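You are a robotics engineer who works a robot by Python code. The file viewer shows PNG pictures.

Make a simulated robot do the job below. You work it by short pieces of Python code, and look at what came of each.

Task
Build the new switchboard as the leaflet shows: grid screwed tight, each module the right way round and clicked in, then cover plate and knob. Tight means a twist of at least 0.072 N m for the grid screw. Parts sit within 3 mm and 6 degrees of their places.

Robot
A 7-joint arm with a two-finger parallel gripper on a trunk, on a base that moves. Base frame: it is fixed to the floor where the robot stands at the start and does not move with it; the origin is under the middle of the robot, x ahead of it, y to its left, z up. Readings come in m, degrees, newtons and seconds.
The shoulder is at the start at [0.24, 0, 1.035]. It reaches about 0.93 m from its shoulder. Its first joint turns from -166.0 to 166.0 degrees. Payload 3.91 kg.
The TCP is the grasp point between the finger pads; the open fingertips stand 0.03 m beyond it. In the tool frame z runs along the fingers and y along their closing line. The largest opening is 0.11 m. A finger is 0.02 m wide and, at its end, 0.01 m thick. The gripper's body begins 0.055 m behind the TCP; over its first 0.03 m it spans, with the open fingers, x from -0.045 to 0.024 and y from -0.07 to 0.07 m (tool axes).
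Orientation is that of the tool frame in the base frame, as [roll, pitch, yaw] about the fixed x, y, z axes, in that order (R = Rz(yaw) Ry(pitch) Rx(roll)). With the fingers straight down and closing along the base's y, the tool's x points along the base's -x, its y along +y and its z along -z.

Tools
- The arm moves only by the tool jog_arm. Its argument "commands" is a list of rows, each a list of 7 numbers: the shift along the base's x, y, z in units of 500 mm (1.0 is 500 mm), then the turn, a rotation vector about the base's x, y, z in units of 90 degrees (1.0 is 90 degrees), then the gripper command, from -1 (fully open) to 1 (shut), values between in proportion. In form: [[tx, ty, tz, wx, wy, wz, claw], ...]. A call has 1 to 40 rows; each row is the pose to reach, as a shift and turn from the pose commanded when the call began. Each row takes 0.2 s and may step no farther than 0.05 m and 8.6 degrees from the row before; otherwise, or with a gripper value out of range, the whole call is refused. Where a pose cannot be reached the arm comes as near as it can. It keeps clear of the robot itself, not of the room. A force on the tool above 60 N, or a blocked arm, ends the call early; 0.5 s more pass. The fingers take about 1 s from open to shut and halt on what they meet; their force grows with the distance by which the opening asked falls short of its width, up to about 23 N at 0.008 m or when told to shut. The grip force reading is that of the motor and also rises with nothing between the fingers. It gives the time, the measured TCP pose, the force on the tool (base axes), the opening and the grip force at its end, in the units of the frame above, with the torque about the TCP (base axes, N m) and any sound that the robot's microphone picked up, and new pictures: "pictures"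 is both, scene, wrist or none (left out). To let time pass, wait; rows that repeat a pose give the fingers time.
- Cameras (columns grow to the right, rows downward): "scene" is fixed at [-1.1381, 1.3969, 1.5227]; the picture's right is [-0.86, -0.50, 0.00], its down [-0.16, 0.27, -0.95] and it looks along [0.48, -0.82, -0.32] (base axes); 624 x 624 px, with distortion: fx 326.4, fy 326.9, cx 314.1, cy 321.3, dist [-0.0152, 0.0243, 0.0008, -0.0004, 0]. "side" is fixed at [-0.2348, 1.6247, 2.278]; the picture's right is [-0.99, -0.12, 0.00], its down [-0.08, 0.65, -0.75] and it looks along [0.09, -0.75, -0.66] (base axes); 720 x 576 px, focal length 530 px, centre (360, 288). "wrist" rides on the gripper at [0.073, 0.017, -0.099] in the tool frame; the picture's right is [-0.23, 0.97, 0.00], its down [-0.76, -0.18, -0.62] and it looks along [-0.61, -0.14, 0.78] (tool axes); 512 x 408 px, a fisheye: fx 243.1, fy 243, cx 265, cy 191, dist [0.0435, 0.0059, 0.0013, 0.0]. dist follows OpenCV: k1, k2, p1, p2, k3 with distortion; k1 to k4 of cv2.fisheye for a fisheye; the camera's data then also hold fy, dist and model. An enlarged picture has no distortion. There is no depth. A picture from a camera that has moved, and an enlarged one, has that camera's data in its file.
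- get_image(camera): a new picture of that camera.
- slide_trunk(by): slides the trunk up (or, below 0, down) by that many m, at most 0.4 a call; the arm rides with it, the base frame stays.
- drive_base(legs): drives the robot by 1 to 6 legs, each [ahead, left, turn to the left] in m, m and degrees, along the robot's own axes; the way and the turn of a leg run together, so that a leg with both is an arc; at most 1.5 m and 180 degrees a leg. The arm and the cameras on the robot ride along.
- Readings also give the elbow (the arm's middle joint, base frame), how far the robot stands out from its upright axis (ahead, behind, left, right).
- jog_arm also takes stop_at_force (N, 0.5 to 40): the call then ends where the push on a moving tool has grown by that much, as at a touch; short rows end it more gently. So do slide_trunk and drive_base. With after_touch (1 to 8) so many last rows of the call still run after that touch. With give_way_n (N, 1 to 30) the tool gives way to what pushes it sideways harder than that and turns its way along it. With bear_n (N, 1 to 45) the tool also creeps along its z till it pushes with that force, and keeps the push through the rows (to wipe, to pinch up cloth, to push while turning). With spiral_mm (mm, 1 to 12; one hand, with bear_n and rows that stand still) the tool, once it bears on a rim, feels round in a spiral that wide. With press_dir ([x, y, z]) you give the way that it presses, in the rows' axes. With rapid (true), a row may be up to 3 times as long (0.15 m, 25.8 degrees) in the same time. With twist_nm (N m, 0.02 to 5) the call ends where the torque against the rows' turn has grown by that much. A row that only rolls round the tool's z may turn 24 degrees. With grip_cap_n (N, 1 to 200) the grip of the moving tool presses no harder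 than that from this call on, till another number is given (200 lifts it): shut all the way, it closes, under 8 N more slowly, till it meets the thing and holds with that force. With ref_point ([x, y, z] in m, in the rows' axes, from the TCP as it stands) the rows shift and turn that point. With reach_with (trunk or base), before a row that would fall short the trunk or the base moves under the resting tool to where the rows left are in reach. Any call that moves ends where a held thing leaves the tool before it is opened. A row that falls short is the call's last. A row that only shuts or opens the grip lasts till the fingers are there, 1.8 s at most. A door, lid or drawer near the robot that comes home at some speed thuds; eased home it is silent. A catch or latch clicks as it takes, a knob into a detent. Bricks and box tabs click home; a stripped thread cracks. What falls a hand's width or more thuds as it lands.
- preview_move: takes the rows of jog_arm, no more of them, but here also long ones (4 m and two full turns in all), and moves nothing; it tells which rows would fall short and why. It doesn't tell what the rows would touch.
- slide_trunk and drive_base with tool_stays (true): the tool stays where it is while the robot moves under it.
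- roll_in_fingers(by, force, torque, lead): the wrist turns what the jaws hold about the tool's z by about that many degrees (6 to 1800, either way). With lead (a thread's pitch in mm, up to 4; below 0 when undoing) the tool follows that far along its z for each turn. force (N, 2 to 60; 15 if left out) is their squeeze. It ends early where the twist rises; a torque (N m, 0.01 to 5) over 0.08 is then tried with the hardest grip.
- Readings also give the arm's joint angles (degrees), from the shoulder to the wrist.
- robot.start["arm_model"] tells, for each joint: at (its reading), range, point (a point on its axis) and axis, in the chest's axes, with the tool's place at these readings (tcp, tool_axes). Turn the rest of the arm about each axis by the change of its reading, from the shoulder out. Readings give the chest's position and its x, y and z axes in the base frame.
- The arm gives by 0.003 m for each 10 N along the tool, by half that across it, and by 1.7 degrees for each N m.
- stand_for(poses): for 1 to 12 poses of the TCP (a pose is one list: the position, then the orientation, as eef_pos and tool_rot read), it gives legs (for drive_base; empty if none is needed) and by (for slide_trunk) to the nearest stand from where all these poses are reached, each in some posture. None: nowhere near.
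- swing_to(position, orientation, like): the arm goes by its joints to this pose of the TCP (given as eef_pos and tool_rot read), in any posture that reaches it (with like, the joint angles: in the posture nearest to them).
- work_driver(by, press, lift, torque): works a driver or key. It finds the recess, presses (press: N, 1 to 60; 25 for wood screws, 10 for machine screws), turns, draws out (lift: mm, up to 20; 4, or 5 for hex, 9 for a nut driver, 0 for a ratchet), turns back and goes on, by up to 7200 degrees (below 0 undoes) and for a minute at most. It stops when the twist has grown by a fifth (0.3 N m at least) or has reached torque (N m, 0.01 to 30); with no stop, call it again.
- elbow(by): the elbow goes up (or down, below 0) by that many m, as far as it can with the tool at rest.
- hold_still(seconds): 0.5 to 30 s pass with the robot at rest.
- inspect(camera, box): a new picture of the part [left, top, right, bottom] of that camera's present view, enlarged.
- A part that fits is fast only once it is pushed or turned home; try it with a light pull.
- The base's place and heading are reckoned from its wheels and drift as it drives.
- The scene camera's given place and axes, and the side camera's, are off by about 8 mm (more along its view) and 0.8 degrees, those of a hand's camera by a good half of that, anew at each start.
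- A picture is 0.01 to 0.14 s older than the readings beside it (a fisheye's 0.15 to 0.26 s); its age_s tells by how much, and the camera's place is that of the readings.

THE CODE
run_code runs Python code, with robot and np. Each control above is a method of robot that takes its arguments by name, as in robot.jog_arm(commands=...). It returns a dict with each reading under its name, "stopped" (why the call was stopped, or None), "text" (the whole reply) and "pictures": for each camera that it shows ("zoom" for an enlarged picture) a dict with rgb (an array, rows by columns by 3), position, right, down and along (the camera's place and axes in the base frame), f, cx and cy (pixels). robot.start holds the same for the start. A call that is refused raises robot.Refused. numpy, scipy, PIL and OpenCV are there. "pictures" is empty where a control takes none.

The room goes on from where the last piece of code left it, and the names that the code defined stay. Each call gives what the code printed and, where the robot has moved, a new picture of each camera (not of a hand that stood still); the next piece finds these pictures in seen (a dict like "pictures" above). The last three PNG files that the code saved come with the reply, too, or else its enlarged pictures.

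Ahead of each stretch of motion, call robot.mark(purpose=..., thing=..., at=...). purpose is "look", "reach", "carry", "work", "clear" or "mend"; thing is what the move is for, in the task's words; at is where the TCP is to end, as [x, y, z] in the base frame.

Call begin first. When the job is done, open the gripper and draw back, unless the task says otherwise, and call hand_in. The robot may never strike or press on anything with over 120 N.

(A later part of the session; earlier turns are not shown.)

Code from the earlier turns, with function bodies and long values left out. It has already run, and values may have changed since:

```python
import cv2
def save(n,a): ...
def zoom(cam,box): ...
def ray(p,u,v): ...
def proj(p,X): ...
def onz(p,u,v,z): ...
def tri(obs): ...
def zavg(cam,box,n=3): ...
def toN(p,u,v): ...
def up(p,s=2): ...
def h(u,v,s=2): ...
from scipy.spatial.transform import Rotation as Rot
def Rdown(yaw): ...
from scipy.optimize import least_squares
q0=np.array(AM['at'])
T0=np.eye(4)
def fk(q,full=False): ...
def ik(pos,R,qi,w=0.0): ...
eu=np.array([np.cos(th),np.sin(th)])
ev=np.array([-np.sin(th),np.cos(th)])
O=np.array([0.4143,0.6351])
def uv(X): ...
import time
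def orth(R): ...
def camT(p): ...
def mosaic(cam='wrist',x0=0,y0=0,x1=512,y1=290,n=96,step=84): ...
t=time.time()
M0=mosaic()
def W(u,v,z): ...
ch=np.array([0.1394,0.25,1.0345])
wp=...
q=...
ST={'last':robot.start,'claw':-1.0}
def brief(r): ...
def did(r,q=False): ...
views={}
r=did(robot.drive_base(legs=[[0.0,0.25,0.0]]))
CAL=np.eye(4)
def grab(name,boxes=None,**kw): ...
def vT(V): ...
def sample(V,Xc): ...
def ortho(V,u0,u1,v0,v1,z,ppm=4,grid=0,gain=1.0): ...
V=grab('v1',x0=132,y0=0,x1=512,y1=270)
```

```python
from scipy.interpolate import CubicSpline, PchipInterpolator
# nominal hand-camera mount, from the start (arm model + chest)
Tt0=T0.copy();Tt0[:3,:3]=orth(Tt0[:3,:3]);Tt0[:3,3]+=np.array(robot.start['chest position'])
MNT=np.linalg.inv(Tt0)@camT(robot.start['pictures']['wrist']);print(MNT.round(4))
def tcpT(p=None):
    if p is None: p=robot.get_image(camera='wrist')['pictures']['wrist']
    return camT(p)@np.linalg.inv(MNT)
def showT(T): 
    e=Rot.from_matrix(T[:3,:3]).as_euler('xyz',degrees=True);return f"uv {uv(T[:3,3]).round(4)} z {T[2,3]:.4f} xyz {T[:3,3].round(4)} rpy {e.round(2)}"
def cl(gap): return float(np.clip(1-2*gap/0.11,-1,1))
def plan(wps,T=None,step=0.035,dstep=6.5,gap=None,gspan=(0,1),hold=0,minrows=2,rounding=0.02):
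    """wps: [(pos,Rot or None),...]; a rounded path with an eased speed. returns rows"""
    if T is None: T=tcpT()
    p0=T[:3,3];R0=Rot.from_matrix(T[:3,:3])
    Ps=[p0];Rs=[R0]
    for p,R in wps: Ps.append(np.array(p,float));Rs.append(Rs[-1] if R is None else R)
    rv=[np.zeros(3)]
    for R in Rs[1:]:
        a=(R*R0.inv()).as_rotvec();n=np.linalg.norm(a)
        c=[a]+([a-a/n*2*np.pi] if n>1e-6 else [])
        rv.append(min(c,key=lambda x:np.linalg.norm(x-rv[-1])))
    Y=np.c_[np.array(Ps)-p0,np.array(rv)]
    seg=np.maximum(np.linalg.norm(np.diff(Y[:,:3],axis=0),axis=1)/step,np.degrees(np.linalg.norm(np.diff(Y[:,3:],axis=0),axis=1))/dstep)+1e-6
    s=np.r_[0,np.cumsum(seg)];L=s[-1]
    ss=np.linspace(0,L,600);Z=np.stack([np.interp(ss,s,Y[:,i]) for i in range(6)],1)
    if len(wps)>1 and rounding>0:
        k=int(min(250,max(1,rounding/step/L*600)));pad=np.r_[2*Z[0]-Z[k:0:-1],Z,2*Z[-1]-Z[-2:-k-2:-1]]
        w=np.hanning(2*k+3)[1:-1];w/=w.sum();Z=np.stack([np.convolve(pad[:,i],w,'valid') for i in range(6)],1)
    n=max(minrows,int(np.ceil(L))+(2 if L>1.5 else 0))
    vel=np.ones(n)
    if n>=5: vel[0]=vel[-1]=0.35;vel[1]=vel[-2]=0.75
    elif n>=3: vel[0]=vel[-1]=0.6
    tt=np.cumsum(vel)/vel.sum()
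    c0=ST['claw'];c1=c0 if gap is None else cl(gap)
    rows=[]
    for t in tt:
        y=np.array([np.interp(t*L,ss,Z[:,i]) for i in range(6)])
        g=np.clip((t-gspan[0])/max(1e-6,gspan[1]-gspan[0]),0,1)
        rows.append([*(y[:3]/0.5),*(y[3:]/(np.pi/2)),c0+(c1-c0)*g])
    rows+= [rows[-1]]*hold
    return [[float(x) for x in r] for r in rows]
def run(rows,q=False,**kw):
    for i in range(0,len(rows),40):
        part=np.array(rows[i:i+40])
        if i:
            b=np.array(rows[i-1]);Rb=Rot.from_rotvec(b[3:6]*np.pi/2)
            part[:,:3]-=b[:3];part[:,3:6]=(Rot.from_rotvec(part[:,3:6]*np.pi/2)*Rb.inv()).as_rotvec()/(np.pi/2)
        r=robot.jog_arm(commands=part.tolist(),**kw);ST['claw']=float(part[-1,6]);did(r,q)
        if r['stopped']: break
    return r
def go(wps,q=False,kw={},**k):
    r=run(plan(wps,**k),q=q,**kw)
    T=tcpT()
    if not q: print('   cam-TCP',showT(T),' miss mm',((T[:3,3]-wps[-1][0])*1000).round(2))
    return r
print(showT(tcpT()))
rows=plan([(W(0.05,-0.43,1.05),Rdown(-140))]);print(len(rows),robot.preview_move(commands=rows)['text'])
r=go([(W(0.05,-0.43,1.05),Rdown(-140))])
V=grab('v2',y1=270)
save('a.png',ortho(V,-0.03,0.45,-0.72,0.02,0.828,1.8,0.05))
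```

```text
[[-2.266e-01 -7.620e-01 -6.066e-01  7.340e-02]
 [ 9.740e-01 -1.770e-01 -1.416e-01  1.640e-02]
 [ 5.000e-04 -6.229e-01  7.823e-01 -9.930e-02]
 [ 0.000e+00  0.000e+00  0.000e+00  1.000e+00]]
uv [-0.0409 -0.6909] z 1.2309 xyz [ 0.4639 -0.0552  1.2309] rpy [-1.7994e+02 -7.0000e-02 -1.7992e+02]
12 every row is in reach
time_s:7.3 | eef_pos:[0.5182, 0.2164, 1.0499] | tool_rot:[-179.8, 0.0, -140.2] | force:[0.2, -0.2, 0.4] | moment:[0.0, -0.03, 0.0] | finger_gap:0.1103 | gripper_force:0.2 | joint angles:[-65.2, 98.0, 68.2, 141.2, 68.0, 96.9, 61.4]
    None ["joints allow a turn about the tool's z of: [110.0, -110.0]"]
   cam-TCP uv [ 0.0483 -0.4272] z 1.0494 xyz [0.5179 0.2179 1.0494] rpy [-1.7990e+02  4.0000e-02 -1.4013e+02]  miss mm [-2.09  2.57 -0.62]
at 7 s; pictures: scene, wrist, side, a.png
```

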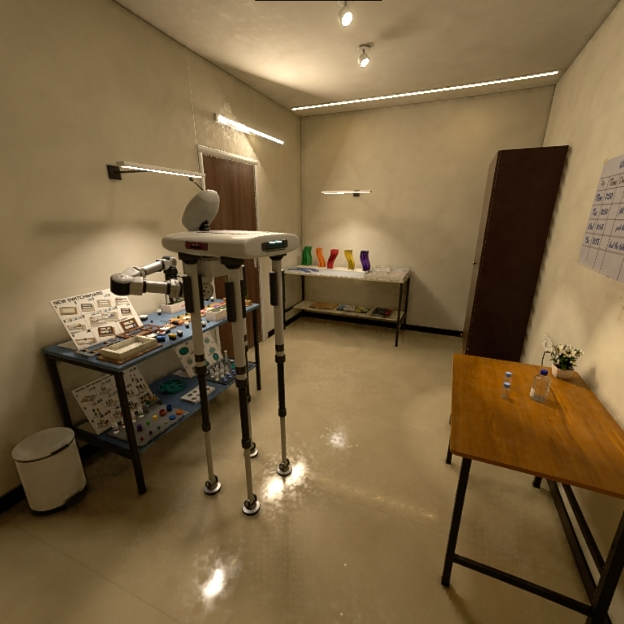

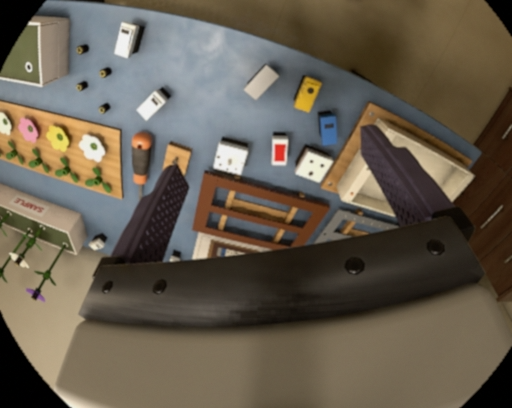

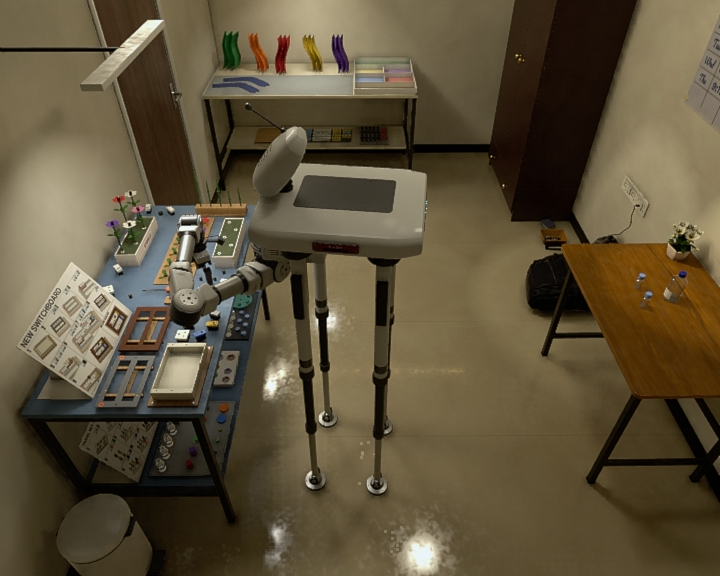

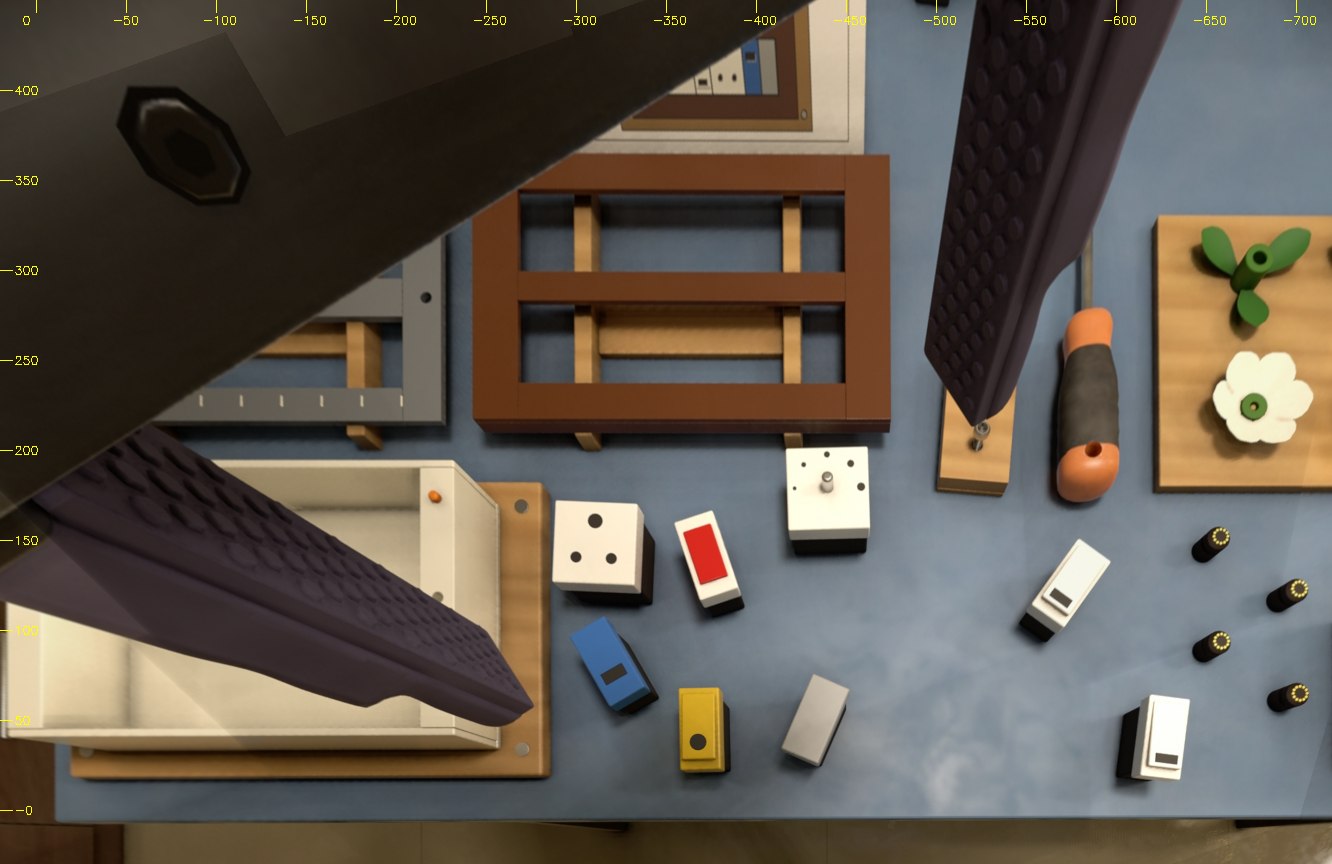

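```python
r=go([(W(0.15,-0.19,0.985),Rdown(-82.5))])
V=grab('v3',y1=270)
print(showT(tcpT(V['full'])))
save('a.png',ortho(V,-0.0,0.40,-0.36,0.04,0.835,2.6,0.05))
```

```text
time_s:10.1 | eef_pos:[0.5886, 0.4641, 0.9861] | tool_rot:[180.0, -0.1, -82.7] | force:[-0.2, -0.7, 0.5] | moment:[0.0, 0.02, 0.04] | finger_gap:0.1103 | gripper_force:0.0 | joint angles:[-92.0, 91.9, 82.1, 121.3, 84.1, 95.8, 53.1]
    None ["joints allow a turn about the tool's z of: [120.0, -220.0]"]
   cam-TCP uv [ 0.1493 -0.1919] z 0.9862 xyz [0.5873 0.4643 0.9862] rpy [ 1.7984e+02 -1.2000e-01 -8.2640e+01]  miss mm [-0.49 -1.97  1.19]
uv [ 0.1493 -0.1919] z 0.9862 xyz [0.5873 0.4643 0.9862] rpy [ 1.7984e+02 -1.2000e-01 -8.2640e+01]
at 10 s; pictures: scene, wrist, side, a.png
```

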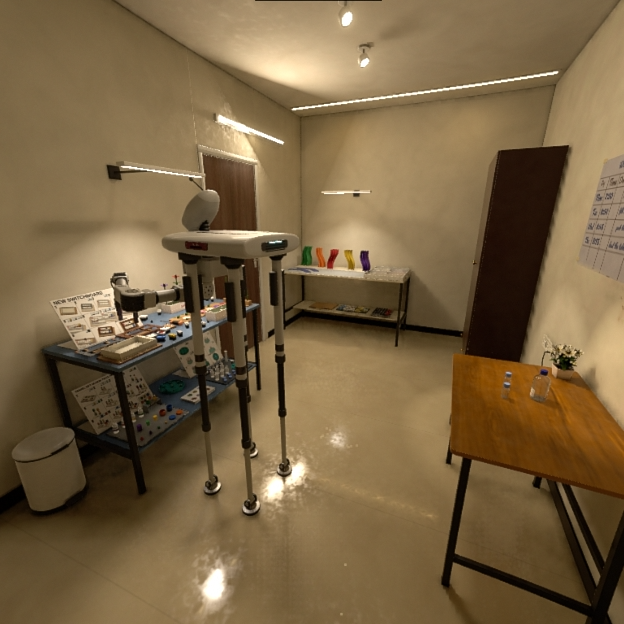

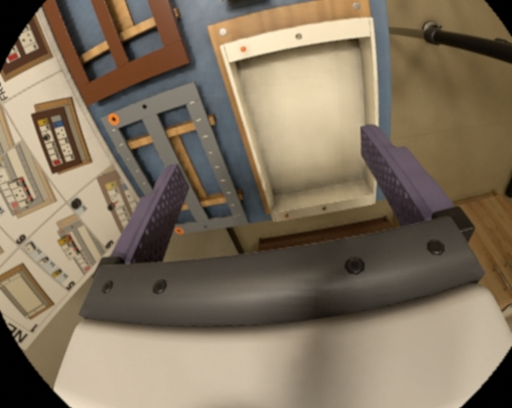

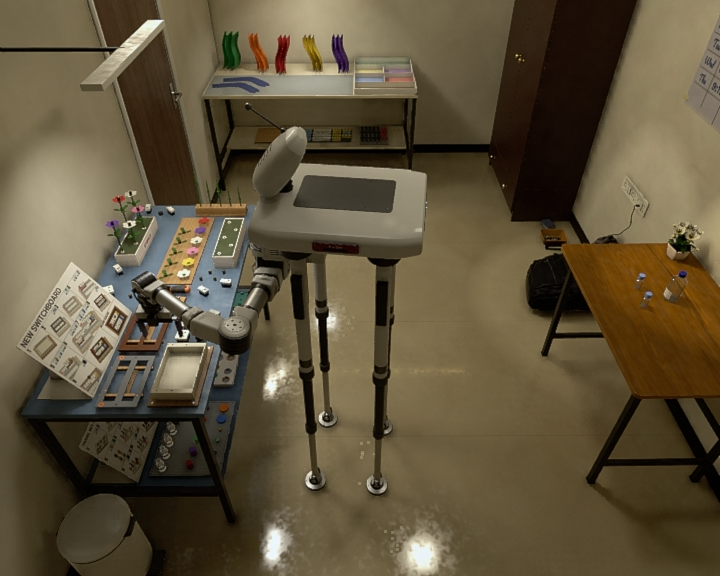

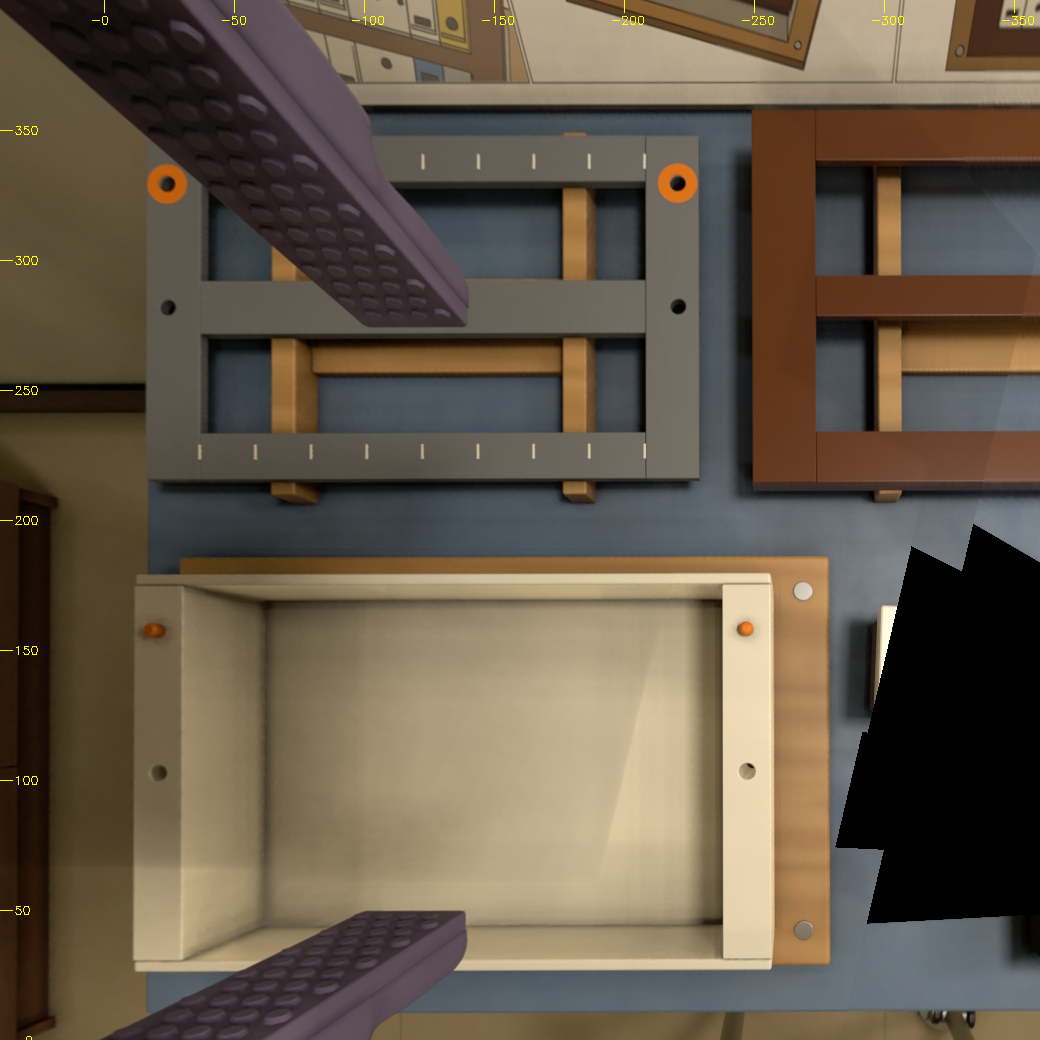

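```python
r=go([(W(0.283,-0.126,0.905),Rdown(-82.5))],gap=0.044,gspan=(0,0.6),step=0.03)
V=grab('v4',y1=270)
save('a.png',ortho(V,0.0,0.40,-0.30,0.04,0.822,2.6,0.05))
```

```text
time_s:12.3 | eef_pos:[0.7122, 0.5482, 0.9046] | tool_rot:[179.8, 0.4, -82.3] | force:[0.8, -0.4, -0.6] | moment:[0.0, -0.02, 0.01] | finger_gap:0.0445 | gripper_force:0.1 | joint angles:[-76.8, 87.3, 91.0, 89.8, 92.9, 89.3, 69.4]
    None ["joints allow a turn about the tool's z of: [100.0, -240.0]"]
   cam-TCP uv [ 0.2827 -0.1248] z 0.9042 xyz [0.7109 0.5483 0.9042] rpy [179.76   0.31 -82.41]  miss mm [-0.43  1.17 -0.78]
at 12 s; pictures: scene, wrist, side, a.png
```

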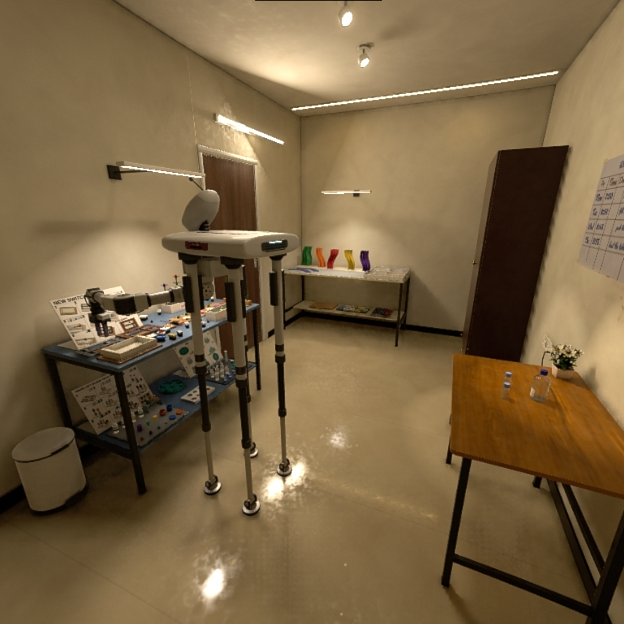

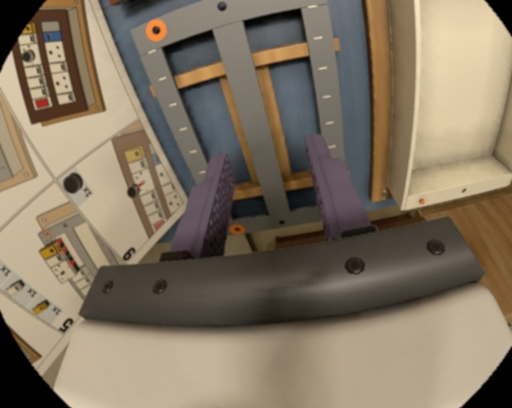

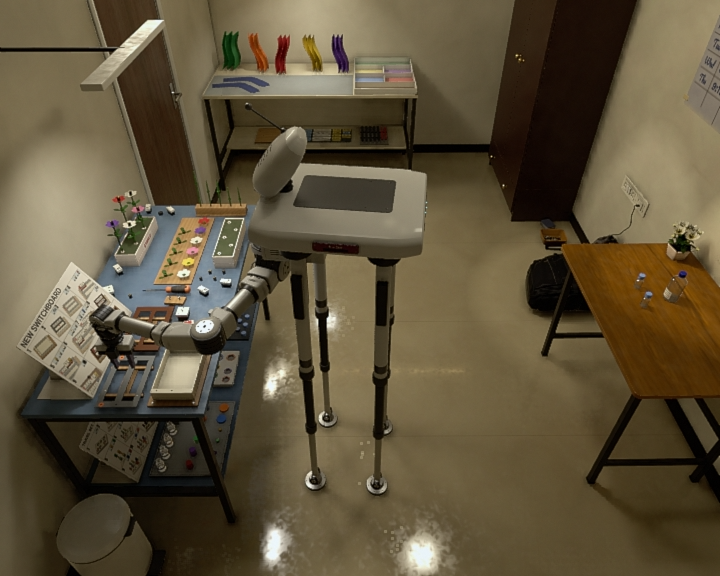

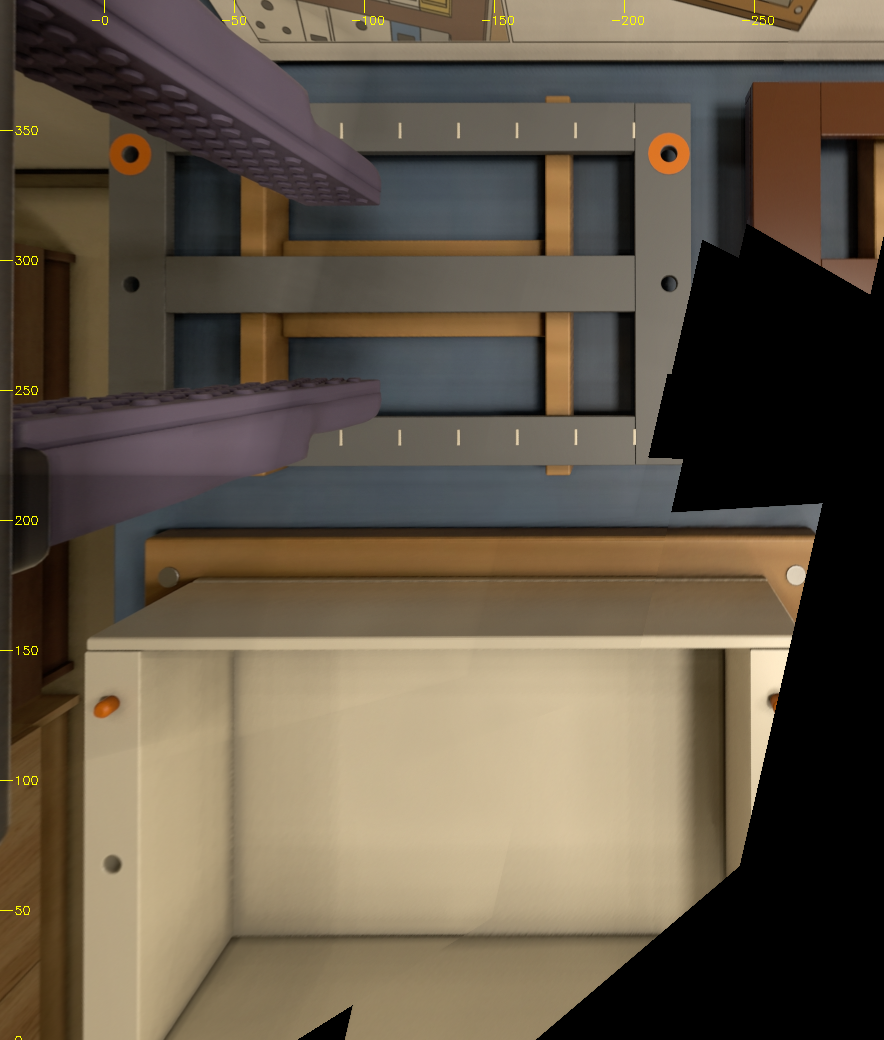

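```python
print(showT(tcpT()),'\n',showT(tcpT(seen['wrist'])))
r=did(robot.hold_still(seconds=0.5));print(showT(tcpT()))
def patch(V,X,half,ppm=16,ang=0):
    n=int(half*1000*ppm);g=(np.arange(2*n+1)-n)/1000/ppm
    a,b=np.meshgrid(-g,-g)  # a: v , b: u
    c_,s_=np.cos(np.radians(ang)),np.sin(np.radians(ang));e1=c_*eu+s_*ev;e2=-s_*eu+c_*ev
    XX=np.stack([X[0]+b*e1[0]+a*e2[0],X[1]+b*e1[1]+a*e2[1],np.full_like(a,X[2])],-1)
    T=vT(V);return sample(V,(XX-T[:3,3])@T[:3,:3]),XX
def blob(V,X,kind,half=0.006):
    im,XX=patch(V,X,half);im=cv2.GaussianBlur(im,(0,0),1.5)
    if kind=='orange': g=(im[...,0]-im[...,2])/(im[...,0]+im[...,2]+10)
    elif kind=='dark': g=-im.mean(-1)
    elif kind=='light': g=im.mean(-1)
    elif kind=='grey': g=-(im[...,0]-im[...,2])/(im[...,0]+im[...,2]+10)
    elif kind=='red': g=(im[...,0]-im[...,1])/(im[...,0]+im[...,1]+10)
    n=g.shape[0];c=n//2;k=int(n*0.2)
    bg=np.median(np.r_[g[0],g[-1],g[:,0],g[:,-1]]);pk=np.percentile(g[c-k:c+k,c-k:c+k],99)
    m=(g>(bg+pk)/2).astype(np.uint8)
    cs,_=cv2.findContours(m,cv2.RETR_EXTERNAL,cv2.CHAIN_APPROX_NONE)
    best=None
    for q in cs:
        hull=cv2.convexHull(q);M=cv2.moments(hull)
        if M['m00']<100: continue
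        x,y,w_,h_=cv2.boundingRect(q)
        if x==0 or y==0 or x+w_>=n or y+h_>=n: continue
        cx,cy=M['m10']/M['m00'],M['m01']/M['m00'];d=np.hypot(cx-c,cy-c)
        if best is None or d<best[0]: best=(d,cx,cy,hull,M['m00'])
    vis=np.clip(im,0,255).astype(np.uint8).copy()
    if best is None: return None,vis,0
    _,cx,cy,hull,ar=best;cv2.polylines(vis,[hull],True,(0,255,0),1)
    Xw=XX[0,0]+(XX[0,1]-XX[0,0])*cx+(XX[1,0]-XX[0,0])*cy
    return Xw,vis,2*np.sqrt(ar/np.pi)/16
def cray(V,X):
    T=vT(V);d=(X-T[:3,3])@T[:3,:3];return d/np.linalg.norm(d)
conv={'v1':lambda x,y:W(.66-y/1200,-x/1200,.828),'v2':lambda x,y:W(.45-y/1800,.02-x/1800,.828),'v3':lambda x,y:W(.4-y/2600,.04-x/2600,.835),'v4':lambda x,y:W(.4-y/2600,.04-x/2600,.822)}
picks={
'ringL':('orange',.011,{'v1':(12,384),'v3':(167,184),'v4':(130,154)}),
'ringR':('orange',.011,{'v1':(261,385),'v3':(678,183),'v4':(669,154)}),
'gholeL':('dark',.006,{'v3':(168,307),'v4':(131,284)}),
'gholeR':('dark',.006,{'v1':(262,445),'v2':(426,297),'v3':(678,306),'v4':(669,284)}),
'holeL':('dark',.006,{'v3':(159,773),'v4':(112,864)}),
'holeR':('dark',.006,{'v1':(262,646),'v3':(747,771)}),
'bs4':('grey',.007,{'v1':(327,585),'v2':(521,506),'v3':(803,591)}),
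'bs3':('grey',.007,{'v1':(328,750),'v2':(522,749),'v3':(804,930)}),
's1a':('dark',.007,{'v1':(371,596),'v2':(595,521)}),'s1b':('dark',.006,{'v1':(358,620),'v2':(576,557)}),'s1c':('dark',.006,{'v1':(381,621),'v2':(611,558)}),
'bell':('dark',.007,{'v1':(438,742),'v2':(698,741)}),'usb':('dark',.009,{'v1':(383,698),'v2':(613,674)}),
'swB':('dark',.009,{'v1':(678,648),'v2':(1061,598)}),'swA':('dark',.009,{'v1':(748,754),'v2':(1166,759)}),
'red':('red',.021,{'v1':(444,619),'v2':(705,554)}),
}
for i in range(6):
    d={'v1':(245-27*i,515),'v2':(402-40.1*i,401),'v3':(645-55.6*i,451)}
    if i<6: d['v4']=(635-58.7*i,437)
    picks[f'tn{8-i}']=('light',.006,d)
for i in range(1,5): picks[f'tf{8-i}']=('light',.006,{'v1':(245-27*i,374),'v3':(645-55.5*i,161),'v4':(634-58.5*i,130)})
OBS={};tiles_=[]
for k,(kind,half,d) in picks.items():
    for vn,xy in d.items():
        X,vis,dia=blob(views[vn],conv[vn](*xy),kind,half)
        vis=cv2.resize(vis,(100,100),interpolation=cv2.INTER_AREA);cv2.putText(vis,k+' '+vn,(1,10),0,0.35,(255,255,0),1);tiles_.append(vis)
        if X is not None: OBS[(k,vn)]=cray(views[vn],X)
def sheet(ts,n=12):
    ts=ts+[np.zeros_like(ts[0])]*(-len(ts)%n);return np.vstack([np.hstack(ts[i:i+n]) for i in range(0,len(ts),n)])
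save('a.png',sheet(tiles_))
```

```text
uv [ 0.2827 -0.1248] z 0.9042 xyz [0.7109 0.5483 0.9042] rpy [179.76   0.31 -82.41] 
 uv [ 0.2827 -0.1248] z 0.9042 xyz [0.7109 0.5483 0.9042] rpy [179.76   0.31 -82.41]
time_s:12.8 | eef_pos:[0.7121, 0.5483, 0.9049] | tool_rot:[179.9, 0.4, -82.3] | force:[1.0, 0.0, -0.5] | moment:[0.03, -0.04, -0.05] | finger_gap:0.0445 | gripper_force:0.0 | joint angles:[-76.8, 87.3, 91.0, 89.9, 92.9, 89.2, 69.3]
    None ['mean force: [-0.15, 0.11, 0.07]']
uv [ 0.2826 -0.1247] z 0.9045 xyz [0.7108 0.5484 0.9045] rpy [179.83   0.35 -82.39]
at 13 s; pictures: scene, wrist, side, a.png
```

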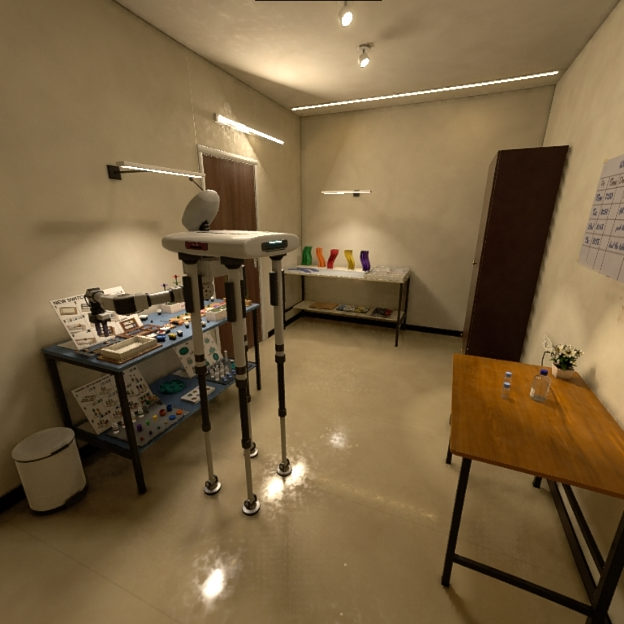

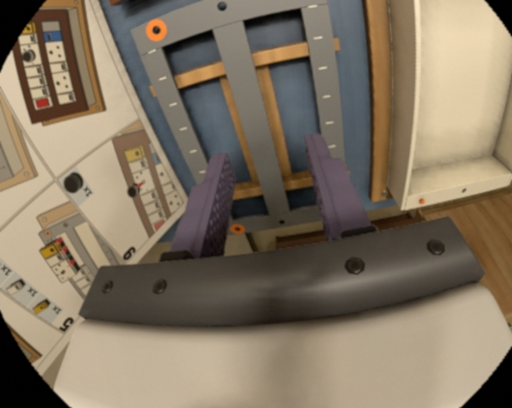

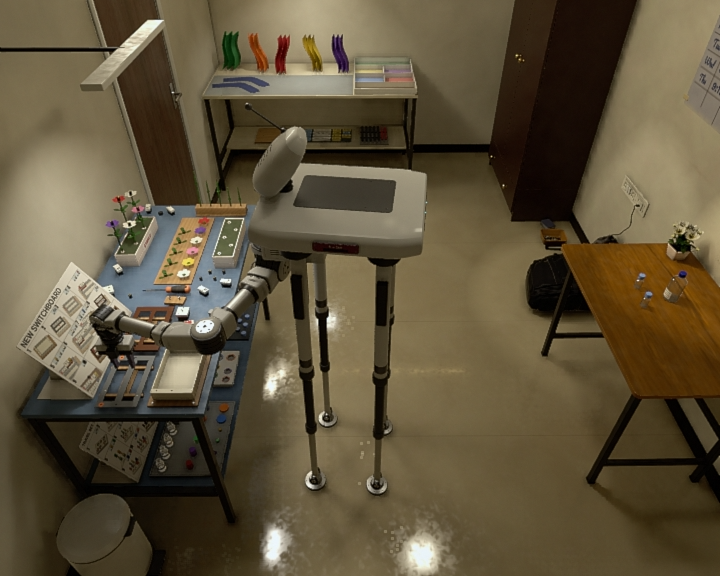

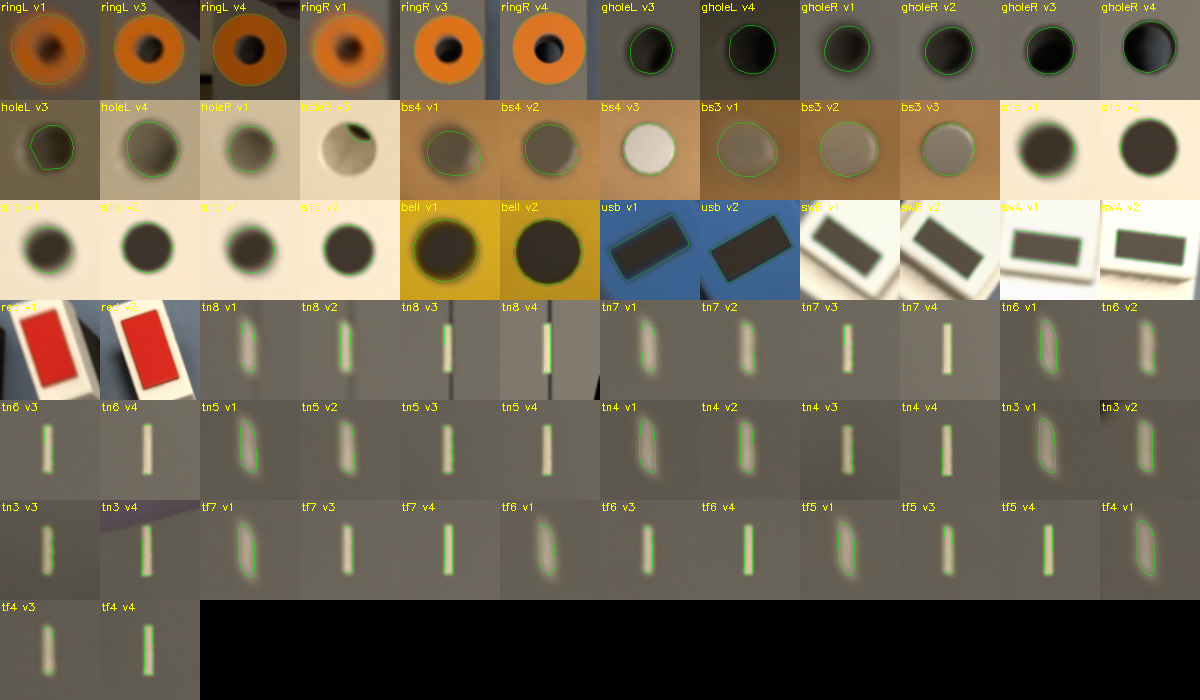

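```python
def se3(x):
    T=np.eye(4);T[:3,:3]=Rot.from_rotvec(x[3:6]).as_matrix();T[:3,3]=x[:3];return T
def eefT(r):
    T=np.eye(4);T[:3,:3]=Rot.from_euler('xyz',r['tool_rot'],degrees=True).as_matrix();T[:3,3]=r['eef_pos'];return T
for k in [('holeL','v3'),('bs4','v1'),('bs3','v1')]: OBS.pop(k,None)
def tri_c(k,obs=None):
    A_=np.zeros((3,3));b=np.zeros(3)
    for (kk,vn),d in (obs or OBS).items():
        if kk==k:
            T=vT(views[vn]);dd=T[:3,:3]@d;M=np.eye(3)-np.outer(dd,dd);A_+=M;b+=M@T[:3,3]
    return np.linalg.solve(A_,b)
def BA(vns,use_eef=False,sp=0.0005,sr=0.1,loose=(),planes=()):
    ks=sorted({k for k,v in OBS if v in vns});ks=[k for k in ks if sum((k,v) in OBS for v in vns)>=2]
    X0=np.array([tri_c(k) for k in ks]);nv=len(vns)
    base={v:(eefT(views[v]['r'])@MNT if use_eef else camT(views[v]['full'])) for v in vns}
    Mi=np.linalg.inv(MNT)
    def f(x):
        C=se3(x[:6]);res=[x[:3]/0.005,x[3:6]/np.radians(0.6)];X=x[6+6*nv:].reshape(-1,3)
        for i,v in enumerate(vns):
            d=x[6+6*i:12+6*i];T=base[v]@Mi@se3(d)@MNT@C;w=8 if v in loose else 1
            res+= [d[:3]/sp/w,d[3:]/np.radians(sr)/w]
            idx=[j for j,k in enumerate(ks) if (k,v) in OBS]
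            c=(X[idx]-T[:3,3])@T[:3,:3];c/=np.linalg.norm(c,axis=1)[:,None]
            res.append(((c-np.array([OBS[(ks[j],v)] for j in idx]))/0.0005).ravel())
        for grp in planes:
            z=np.array([X[ks.index(k),2] for k in grp if k in ks]);res.append((z-z.mean())/0.0002)
        return np.concatenate(res)
    s=least_squares(f,np.r_[np.zeros(6+6*nv),X0.ravel()],x_scale=0.001,loss='soft_l1',f_scale=2)
    cov=np.linalg.inv(s.jac.T@s.jac);sd=np.sqrt(np.diag(cov))
    print('cost',round(s.cost,1),'n',len(s.fun),'cal mm',(MNT[:3,:3]@s.x[:3]*1000).round(2),'(tool axes) +-',(sd[:3]*1000).round(2),'deg',np.degrees(s.x[3:6]).round(3),'+-',np.degrees(sd[3:6]).round(3))
    for i,v in enumerate(vns): d=s.x[6+6*i:12+6*i];print(v,(d[:3]*1000).round(2),np.degrees(d[3:]).round(3))
    return se3(s.x[:6]),dict(zip(ks,s.x[6+6*nv:].reshape(-1,3))),{v:s.x[6+6*i:12+6*i] for i,v in enumerate(vns)}
gridk=[k for k in picks if k[0]=='t' or k.startswith('ring') or k.startswith('ghole')]
for ue in (False,True):
    C_,PX,dv=BA(['v1','v2','v3','v4'],ue,loose=('v1',),planes=[gridk,['s1a','s1b','s1c','usb']])
    for k in ['ringL','ringR','gholeL','gholeR','holeR','bs4','s1a','usb','bell','swA','swB','red','tn8','tn3','tf7']: print('  ',k,(uv(PX[k])*1000).round(2),round(PX[k][2]*1000,2))
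```

```text
cost 12.0 n 258 cal mm [-3.6  -2.51 -0.16] (tool axes) +- [1.64 3.56 4.28] deg [-0.065 -0.235 -0.437] +- [0.125 0.18  0.221]
v1 [-1.07  3.98  0.52] [-0.213 -0.119 -0.076]
v2 [ 0.06 -0.12 -0.12] [-0.029  0.005  0.015]
v3 [-0.25  0.1   0.11] [ 0.019 -0.001 -0.003]
v4 [ 0.17 -0.06  0.01] [ 0.024  0.001 -0.016]
   ringL [344.42  -5.79] 822.14
   ringR [ 345.55 -213.54] 822.16
   gholeL [294.14  -7.  ] 822.04
   gholeR [ 295.33 -213.93] 821.94
   holeR [ 111.93 -246.11] 855.5
   bs4 [ 180.51 -265.22] 816.44
   s1a [ 162.   -315.33] 834.78
   usb [  78.68 -325.82] 834.78
   bell [  41.32 -372.56] 838.42
   swA [  33.25 -624.75] 839.41
   swB [ 119.56 -567.53] 839.41
   red [ 143.83 -375.48] 835.67
   tn8 [ 236.2  -200.66] 822.17
   tn3 [235.46 -88.04] 822.18
   tf7 [ 354.33 -177.48] 822.14
cost 12.6 n 258 cal mm [-4.73 -0.75 -0.27] (tool axes) +- [1.65 3.62 4.36] deg [ 0.015 -0.109 -0.416] +- [0.125 0.182 0.224]
v1 [-2.85  3.24  0.58] [ 0.006 -0.103 -0.042]
v2 [ 0.07 -0.09 -0.1 ] [-0.028 -0.015 -0.039]
v3 [-0.34  0.06 -0.08] [ 0.003 -0.01  -0.042]
v4 [ 0.26 -0.02  0.16] [0.034 0.032 0.079]
   ringL [343.24  -5.27] 822.57
   ringR [ 344.63 -212.73] 822.58
   gholeL [293.04  -6.5 ] 822.47
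   gholeR [ 294.49 -213.19] 822.33
   holeR [ 111.25 -245.46] 855.94
   bs4 [ 179.78 -264.51] 816.93
   s1a [ 161.37 -314.59] 835.28
   usb [  78.15 -325.1 ] 835.28
   bell [  40.85 -371.84] 838.92
   swA [  32.91 -623.8 ] 840.42
   swB [ 119.06 -566.59] 840.29
   red [ 143.21 -374.75] 836.32
   tn8 [ 235.39 -200.  ] 822.59
   tn3 [234.52 -87.48] 822.6
   tf7 [ 353.34 -176.7 ] 822.56
at 13 s; pictures: none, as the robot has not moved
```

```python
C_,PX,dv=BA(['v1','v2','v3','v4'],False,loose=('v1',),planes=[gridk,['s1a','s1b','s1c','usb']])
CAL=C_
def padview(V,y,ppm=10,x0=-0.02,x1=0.02,z0=-0.03,z1=0.04):
    xs=np.arange(x0,x1,0.001/ppm);zs=np.arange(z0,z1,0.001/ppm);XX,ZZ=np.meshgrid(xs,zs)
    X=np.stack([XX,np.full_like(XX,y),ZZ],-1);T=MNT@CAL
    im=sample(V,(X-T[:3,3])@T[:3,:3]);im=np.clip(255*(im/160)**0.7,0,255).astype(np.uint8)
    for x in (-0.01,0,0.01): cv2.line(im,(int((x-x0)*1000*ppm),0),(int((x-x0)*1000*ppm),im.shape[0]),(0,255,0),1)
    for z in (0,0.03): cv2.line(im,(0,int((z-z0)*1000*ppm)),(im.shape[1],int((z-z0)*1000*ppm)),(0,255,0),1)
    return im
save('a.png',np.hstack([padview(views['v3'],-0.05515),padview(views['v4'],-0.02225),padview(views['v3'],0.05515),padview(views['v4'],0.02225)]))
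T=MNT@CAL;print(T[:3,3])
a=zoom('wrist',[165,120,365,270]);save('b.png',np.clip(255*(up(a)/200)**0.8,0,255))
```

```text
cost 12.0 n 258 cal mm [-3.6  -2.51 -0.16] (tool axes) +- [1.64 3.56 4.28] deg [-0.065 -0.235 -0.437] +- [0.125 0.18  0.221]
v1 [-1.07  3.98  0.52] [-0.213 -0.119 -0.076]
v2 [ 0.06 -0.12 -0.12] [-0.029  0.005  0.015]
v3 [-0.25  0.1   0.11] [ 0.019 -0.001 -0.003]
v4 [ 0.17 -0.06  0.01] [ 0.024  0.001 -0.016]
[ 0.06978868  0.01389747 -0.09946963]
at 13 s; pictures: a.png, b.png
```

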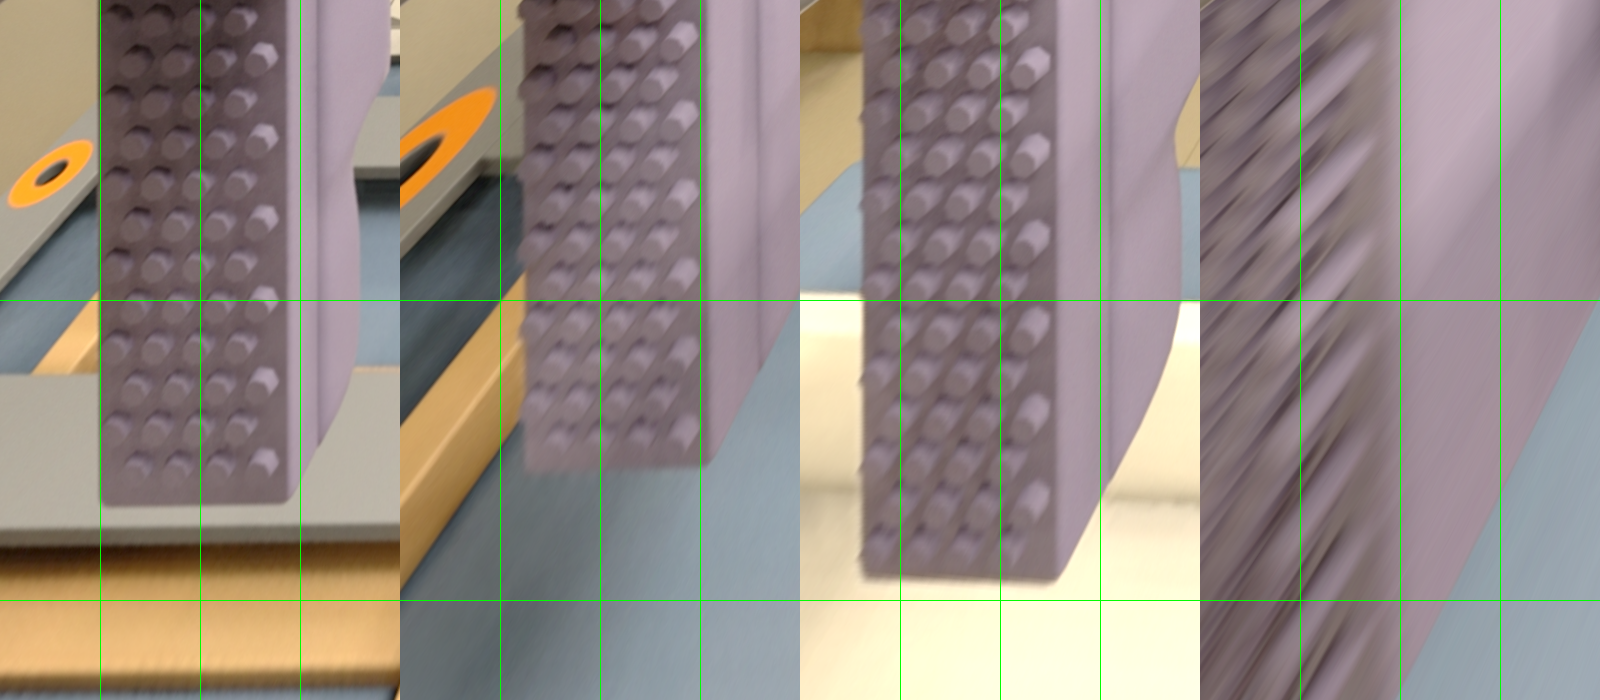

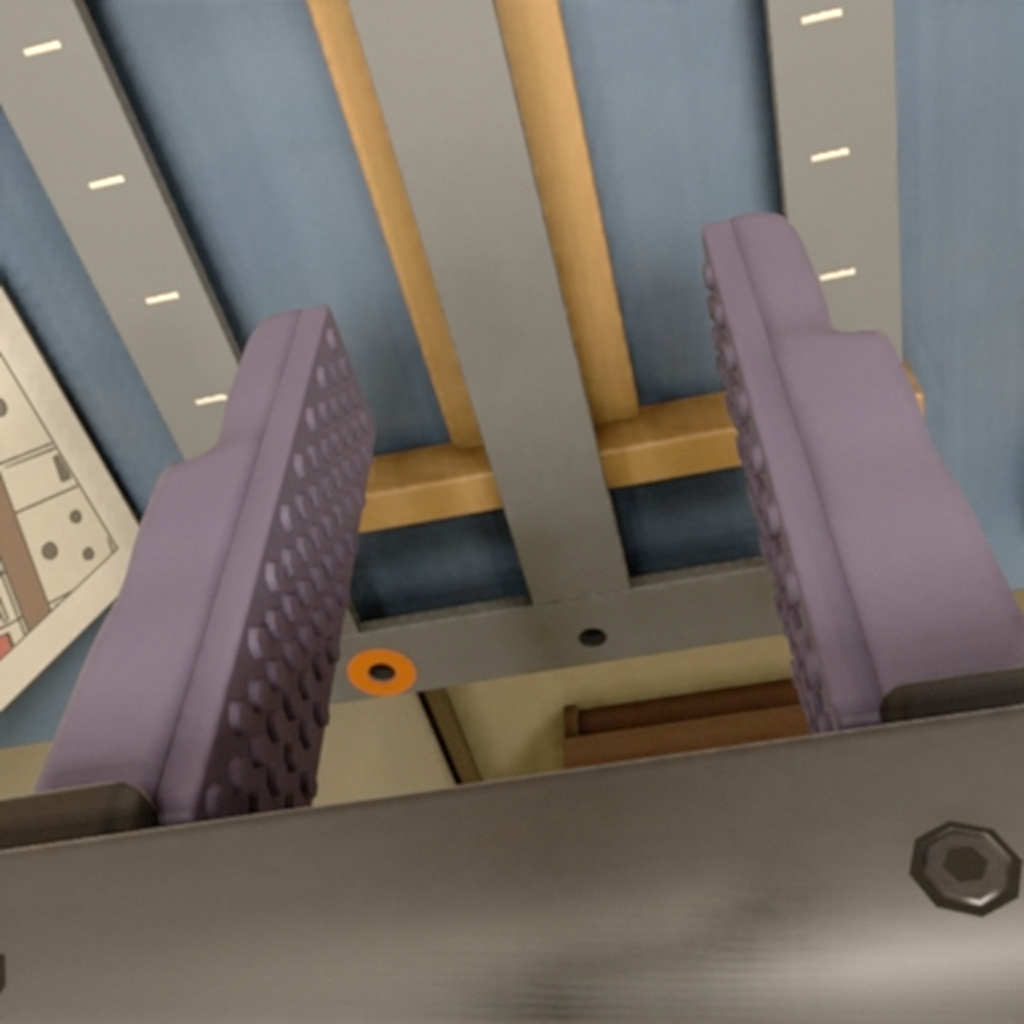

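```python
T=MNT@CAL
def padray(px,py,y):
    X=np.array([-0.02+px/1e4,y,-0.03+py/1e4]);d=(X-T[:3,3])@T[:3,:3];return d/np.linalg.norm(d)
def zray(p,u,v):
    d=np.array([(u-p['cx'])/p['f'],(v-p['cy'])/p['f'],1]);return d/np.linalg.norm(d)
FO=[(-1,-1,.1103,padray(100,506,-.05515)),(1,-1,.1103,padray(289,503,-.05515)),(-1,-1,.0445,padray(125,470,-.02225)),(1,-1,.0445,padray(310,465,-.02225)),(-1,1,.1103,padray(64,577,.05515)),(1,1,.1103,padray(258,582,.05515)),(1,1,.0445,zray(a,*h(703,227)))]
def ff(x,free_rot=False):
    Rr=Rot.from_rotvec(x[5:8]).as_matrix()@T[:3,:3]
    res=[x[5:8]/np.radians(0.15)]
    for sx,sy,g,d in FO:
        X=np.array([sx*x[3]/2,sy*(g/2+x[4]),0.03]);c=(X-x[:3])@Rr;res.append((c/np.linalg.norm(c)-d)/0.001)
    return np.concatenate(res)
s=least_squares(ff,np.r_[T[:3,3],0.02,0.0005,0,0,0],x_scale=0.001);print((s.x[:5]*1000).round(2),np.degrees(s.x[5:]).round(2),s.fun.round(1))
print((np.sqrt(np.diag(np.linalg.inv(s.jac.T@s.jac)))*1000).round(2))
```

```text
[ 72.6   15.58 -94.66  19.37   0.89] [-0.18 -0.01  0.3 ] [-1.2 -0.   2.  -0.2 -0.2 -0.1  0.3  0.   0.1 -0.5 -0.8 -0.1  0.2 -0.2
 -0.   0.1  1.2  0.2  0.4  0.8  0.  -0.3 -0.8 -0.1]
[0.43 0.37 0.5  0.15 0.16 2.15 2.59 1.51]
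at 13 s; pictures: none, as the robot has not moved
```

```python
def BA(vns,use_eef=False,sp=0.0005,sr=0.1,loose=(),planes=(),quiet=False):
    ks=sorted({k for k,v in OBS if v in vns});ks=[k for k in ks if sum((k,v) in OBS for v in vns)>=2]
    X0=np.array([tri_c(k) for k in ks]);nv=len(vns)
    base={v:(eefT(views[v]['r'])@MNT if use_eef else camT(views[v]['full'])) for v in vns}
    Mi=np.linalg.inv(MNT)
    def f(x):
        C=se3(x[:6]);res=[x[:3]/0.005,x[3:6]/np.radians(0.6)];X=x[8+6*nv:].reshape(-1,3)
        Tm=MNT@C
        for sx,sy,g,d in FO:
            c=(np.array([sx*x[6]/2,sy*(g/2+x[7]),0.03])-Tm[:3,3])@Tm[:3,:3];res.append((c/np.linalg.norm(c)-d)/0.0012)
        for i,v in enumerate(vns):
            d=x[8+6*i:14+6*i];T=base[v]@Mi@se3(d)@MNT@C;w=8 if v in loose else 1
            res+= [d[:3]/sp/w,d[3:]/np.radians(sr)/(w**.5)]
            idx=[j for j,k in enumerate(ks) if (k,v) in OBS]
            c=(X[idx]-T[:3,3])@T[:3,:3];c/=np.linalg.norm(c,axis=1)[:,None]
            res.append(((c-np.array([OBS[(ks[j],v)] for j in idx]))/0.0003).ravel())
        for grp in planes:
            z=np.array([X[ks.index(k),2] for k in grp if k in ks]);res.append((z-z.mean())/0.0001)
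        return np.concatenate(res)
    s=least_squares(f,np.r_[np.zeros(6),0.0194,0.0008,np.zeros(6*nv),X0.ravel()],x_scale=0.001,loss='soft_l1',f_scale=2)
    sd=np.sqrt(np.diag(np.linalg.inv(s.jac.T@s.jac)))
    print('cost',round(s.cost,1),'n',len(s.fun),'cam in tool',((MNT@se3(s.x[:6]))[:3,3]*1000).round(2),'+-',(sd[:3]*1000).round(2),'deg',np.degrees(s.x[3:6]).round(3),'+-',np.degrees(sd[3:6]).round(3),'pad',(s.x[6:8]*1000).round(2))
    if not quiet:
        for i,v in enumerate(vns): d=s.x[8+6*i:14+6*i];print(v,(d[:3]*1000).round(2),np.degrees(d[3:]).round(3))
    return se3(s.x[:6]),dict(zip(ks,s.x[8+6*nv:].reshape(-1,3))),{v:s.x[8+6*i:14+6*i] for i,v in enumerate(vns)}
for ue in (True,False):
    C_,PX,dv=BA(['v1','v2','v3','v4'],ue,loose=('v1',),planes=[gridk,['s1a','s1b','s1c','usb']])
    for k in ['ringL','ringR','gholeL','gholeR','holeR','s1a','tn8','tn3','tf7']: print('  ',k,(uv(PX[k])*1000).round(2),round(PX[k][2]*1000,2))
CAL=C_
def setG(dv):
    for v,d in dv.items():
        Tt=tcpT(views[v]['full']);views[v]['G']=Tt@se3(d)@np.linalg.inv(Tt)
setG(dv)
zb=PX['holeR'][2]
save('a.png',np.vstack([np.hstack([ortho(views[v],0.095,0.175,a_-0.02,a_+0.02,zb,8,0.01,1.2) for v,a_ in [('v3',-0.04),('v4',-0.04),('v3',-0.247),('v2',-0.247)]])]))
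```

```text
cost 31.5 n 279 cam in tool [ 72.4   15.91 -94.5 ] +- [0.27 0.25 0.63] deg [-0.018 -0.425 -0.031] +- [0.09  0.098 0.075] pad [19.32  0.84]
v1 [-1.79  1.63  0.13] [ 0.016 -0.089 -0.011]
v2 [-0.09 -0.35 -0.13] [-0.02  -0.039 -0.033]
v3 [-1.06  0.48 -0.07] [-0.025 -0.007 -0.046]
v4 [ 0.61 -0.15  0.2 ] [0.07  0.053 0.099]
   ringL [344.96  -9.73] 817.34
   ringR [ 344.46 -217.41] 817.36
   gholeL [294.69 -10.57] 817.28
   gholeR [ 294.28 -217.42] 817.17
   holeR [ 110.74 -248.18] 850.99
   s1a [ 159.54 -318.29] 831.0
   tn8 [ 235.27 -203.7 ] 817.36
   tn3 [235.4  -91.08] 817.37
   tf7 [ 353.52 -181.43] 817.34
cost 31.3 n 279 cam in tool [ 72.42  16.15 -94.51] +- [0.27 0.25 0.63] deg [-0.042 -0.507 -0.066] +- [0.09  0.098 0.075] pad [19.33  0.86]
v1 [1.35 3.42 0.86] [-0.123 -0.131 -0.054]
v2 [ 0.1  -0.42 -0.1 ] [-0.006  0.024  0.021]
v3 [-1.26  0.12  0.24] [ 0.03  -0.009 -0.005]
v4 [ 0.51 -0.01 -0.15] [ 0.042 -0.002 -0.017]
   ringL [343.23 -10.21] 818.03
   ringR [ 342.73 -217.08] 818.05
   gholeL [293.15 -11.04] 817.97
   gholeR [ 292.7  -217.07] 817.88
   holeR [ 109.84 -247.7 ] 851.65
   s1a [ 158.6  -317.43] 831.52
   tn8 [ 233.92 -203.38] 818.07
   tn3 [234.08 -91.2 ] 818.06
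   tf7 [ 351.75 -181.23] 818.04
at 13 s; pictures: a.png
```

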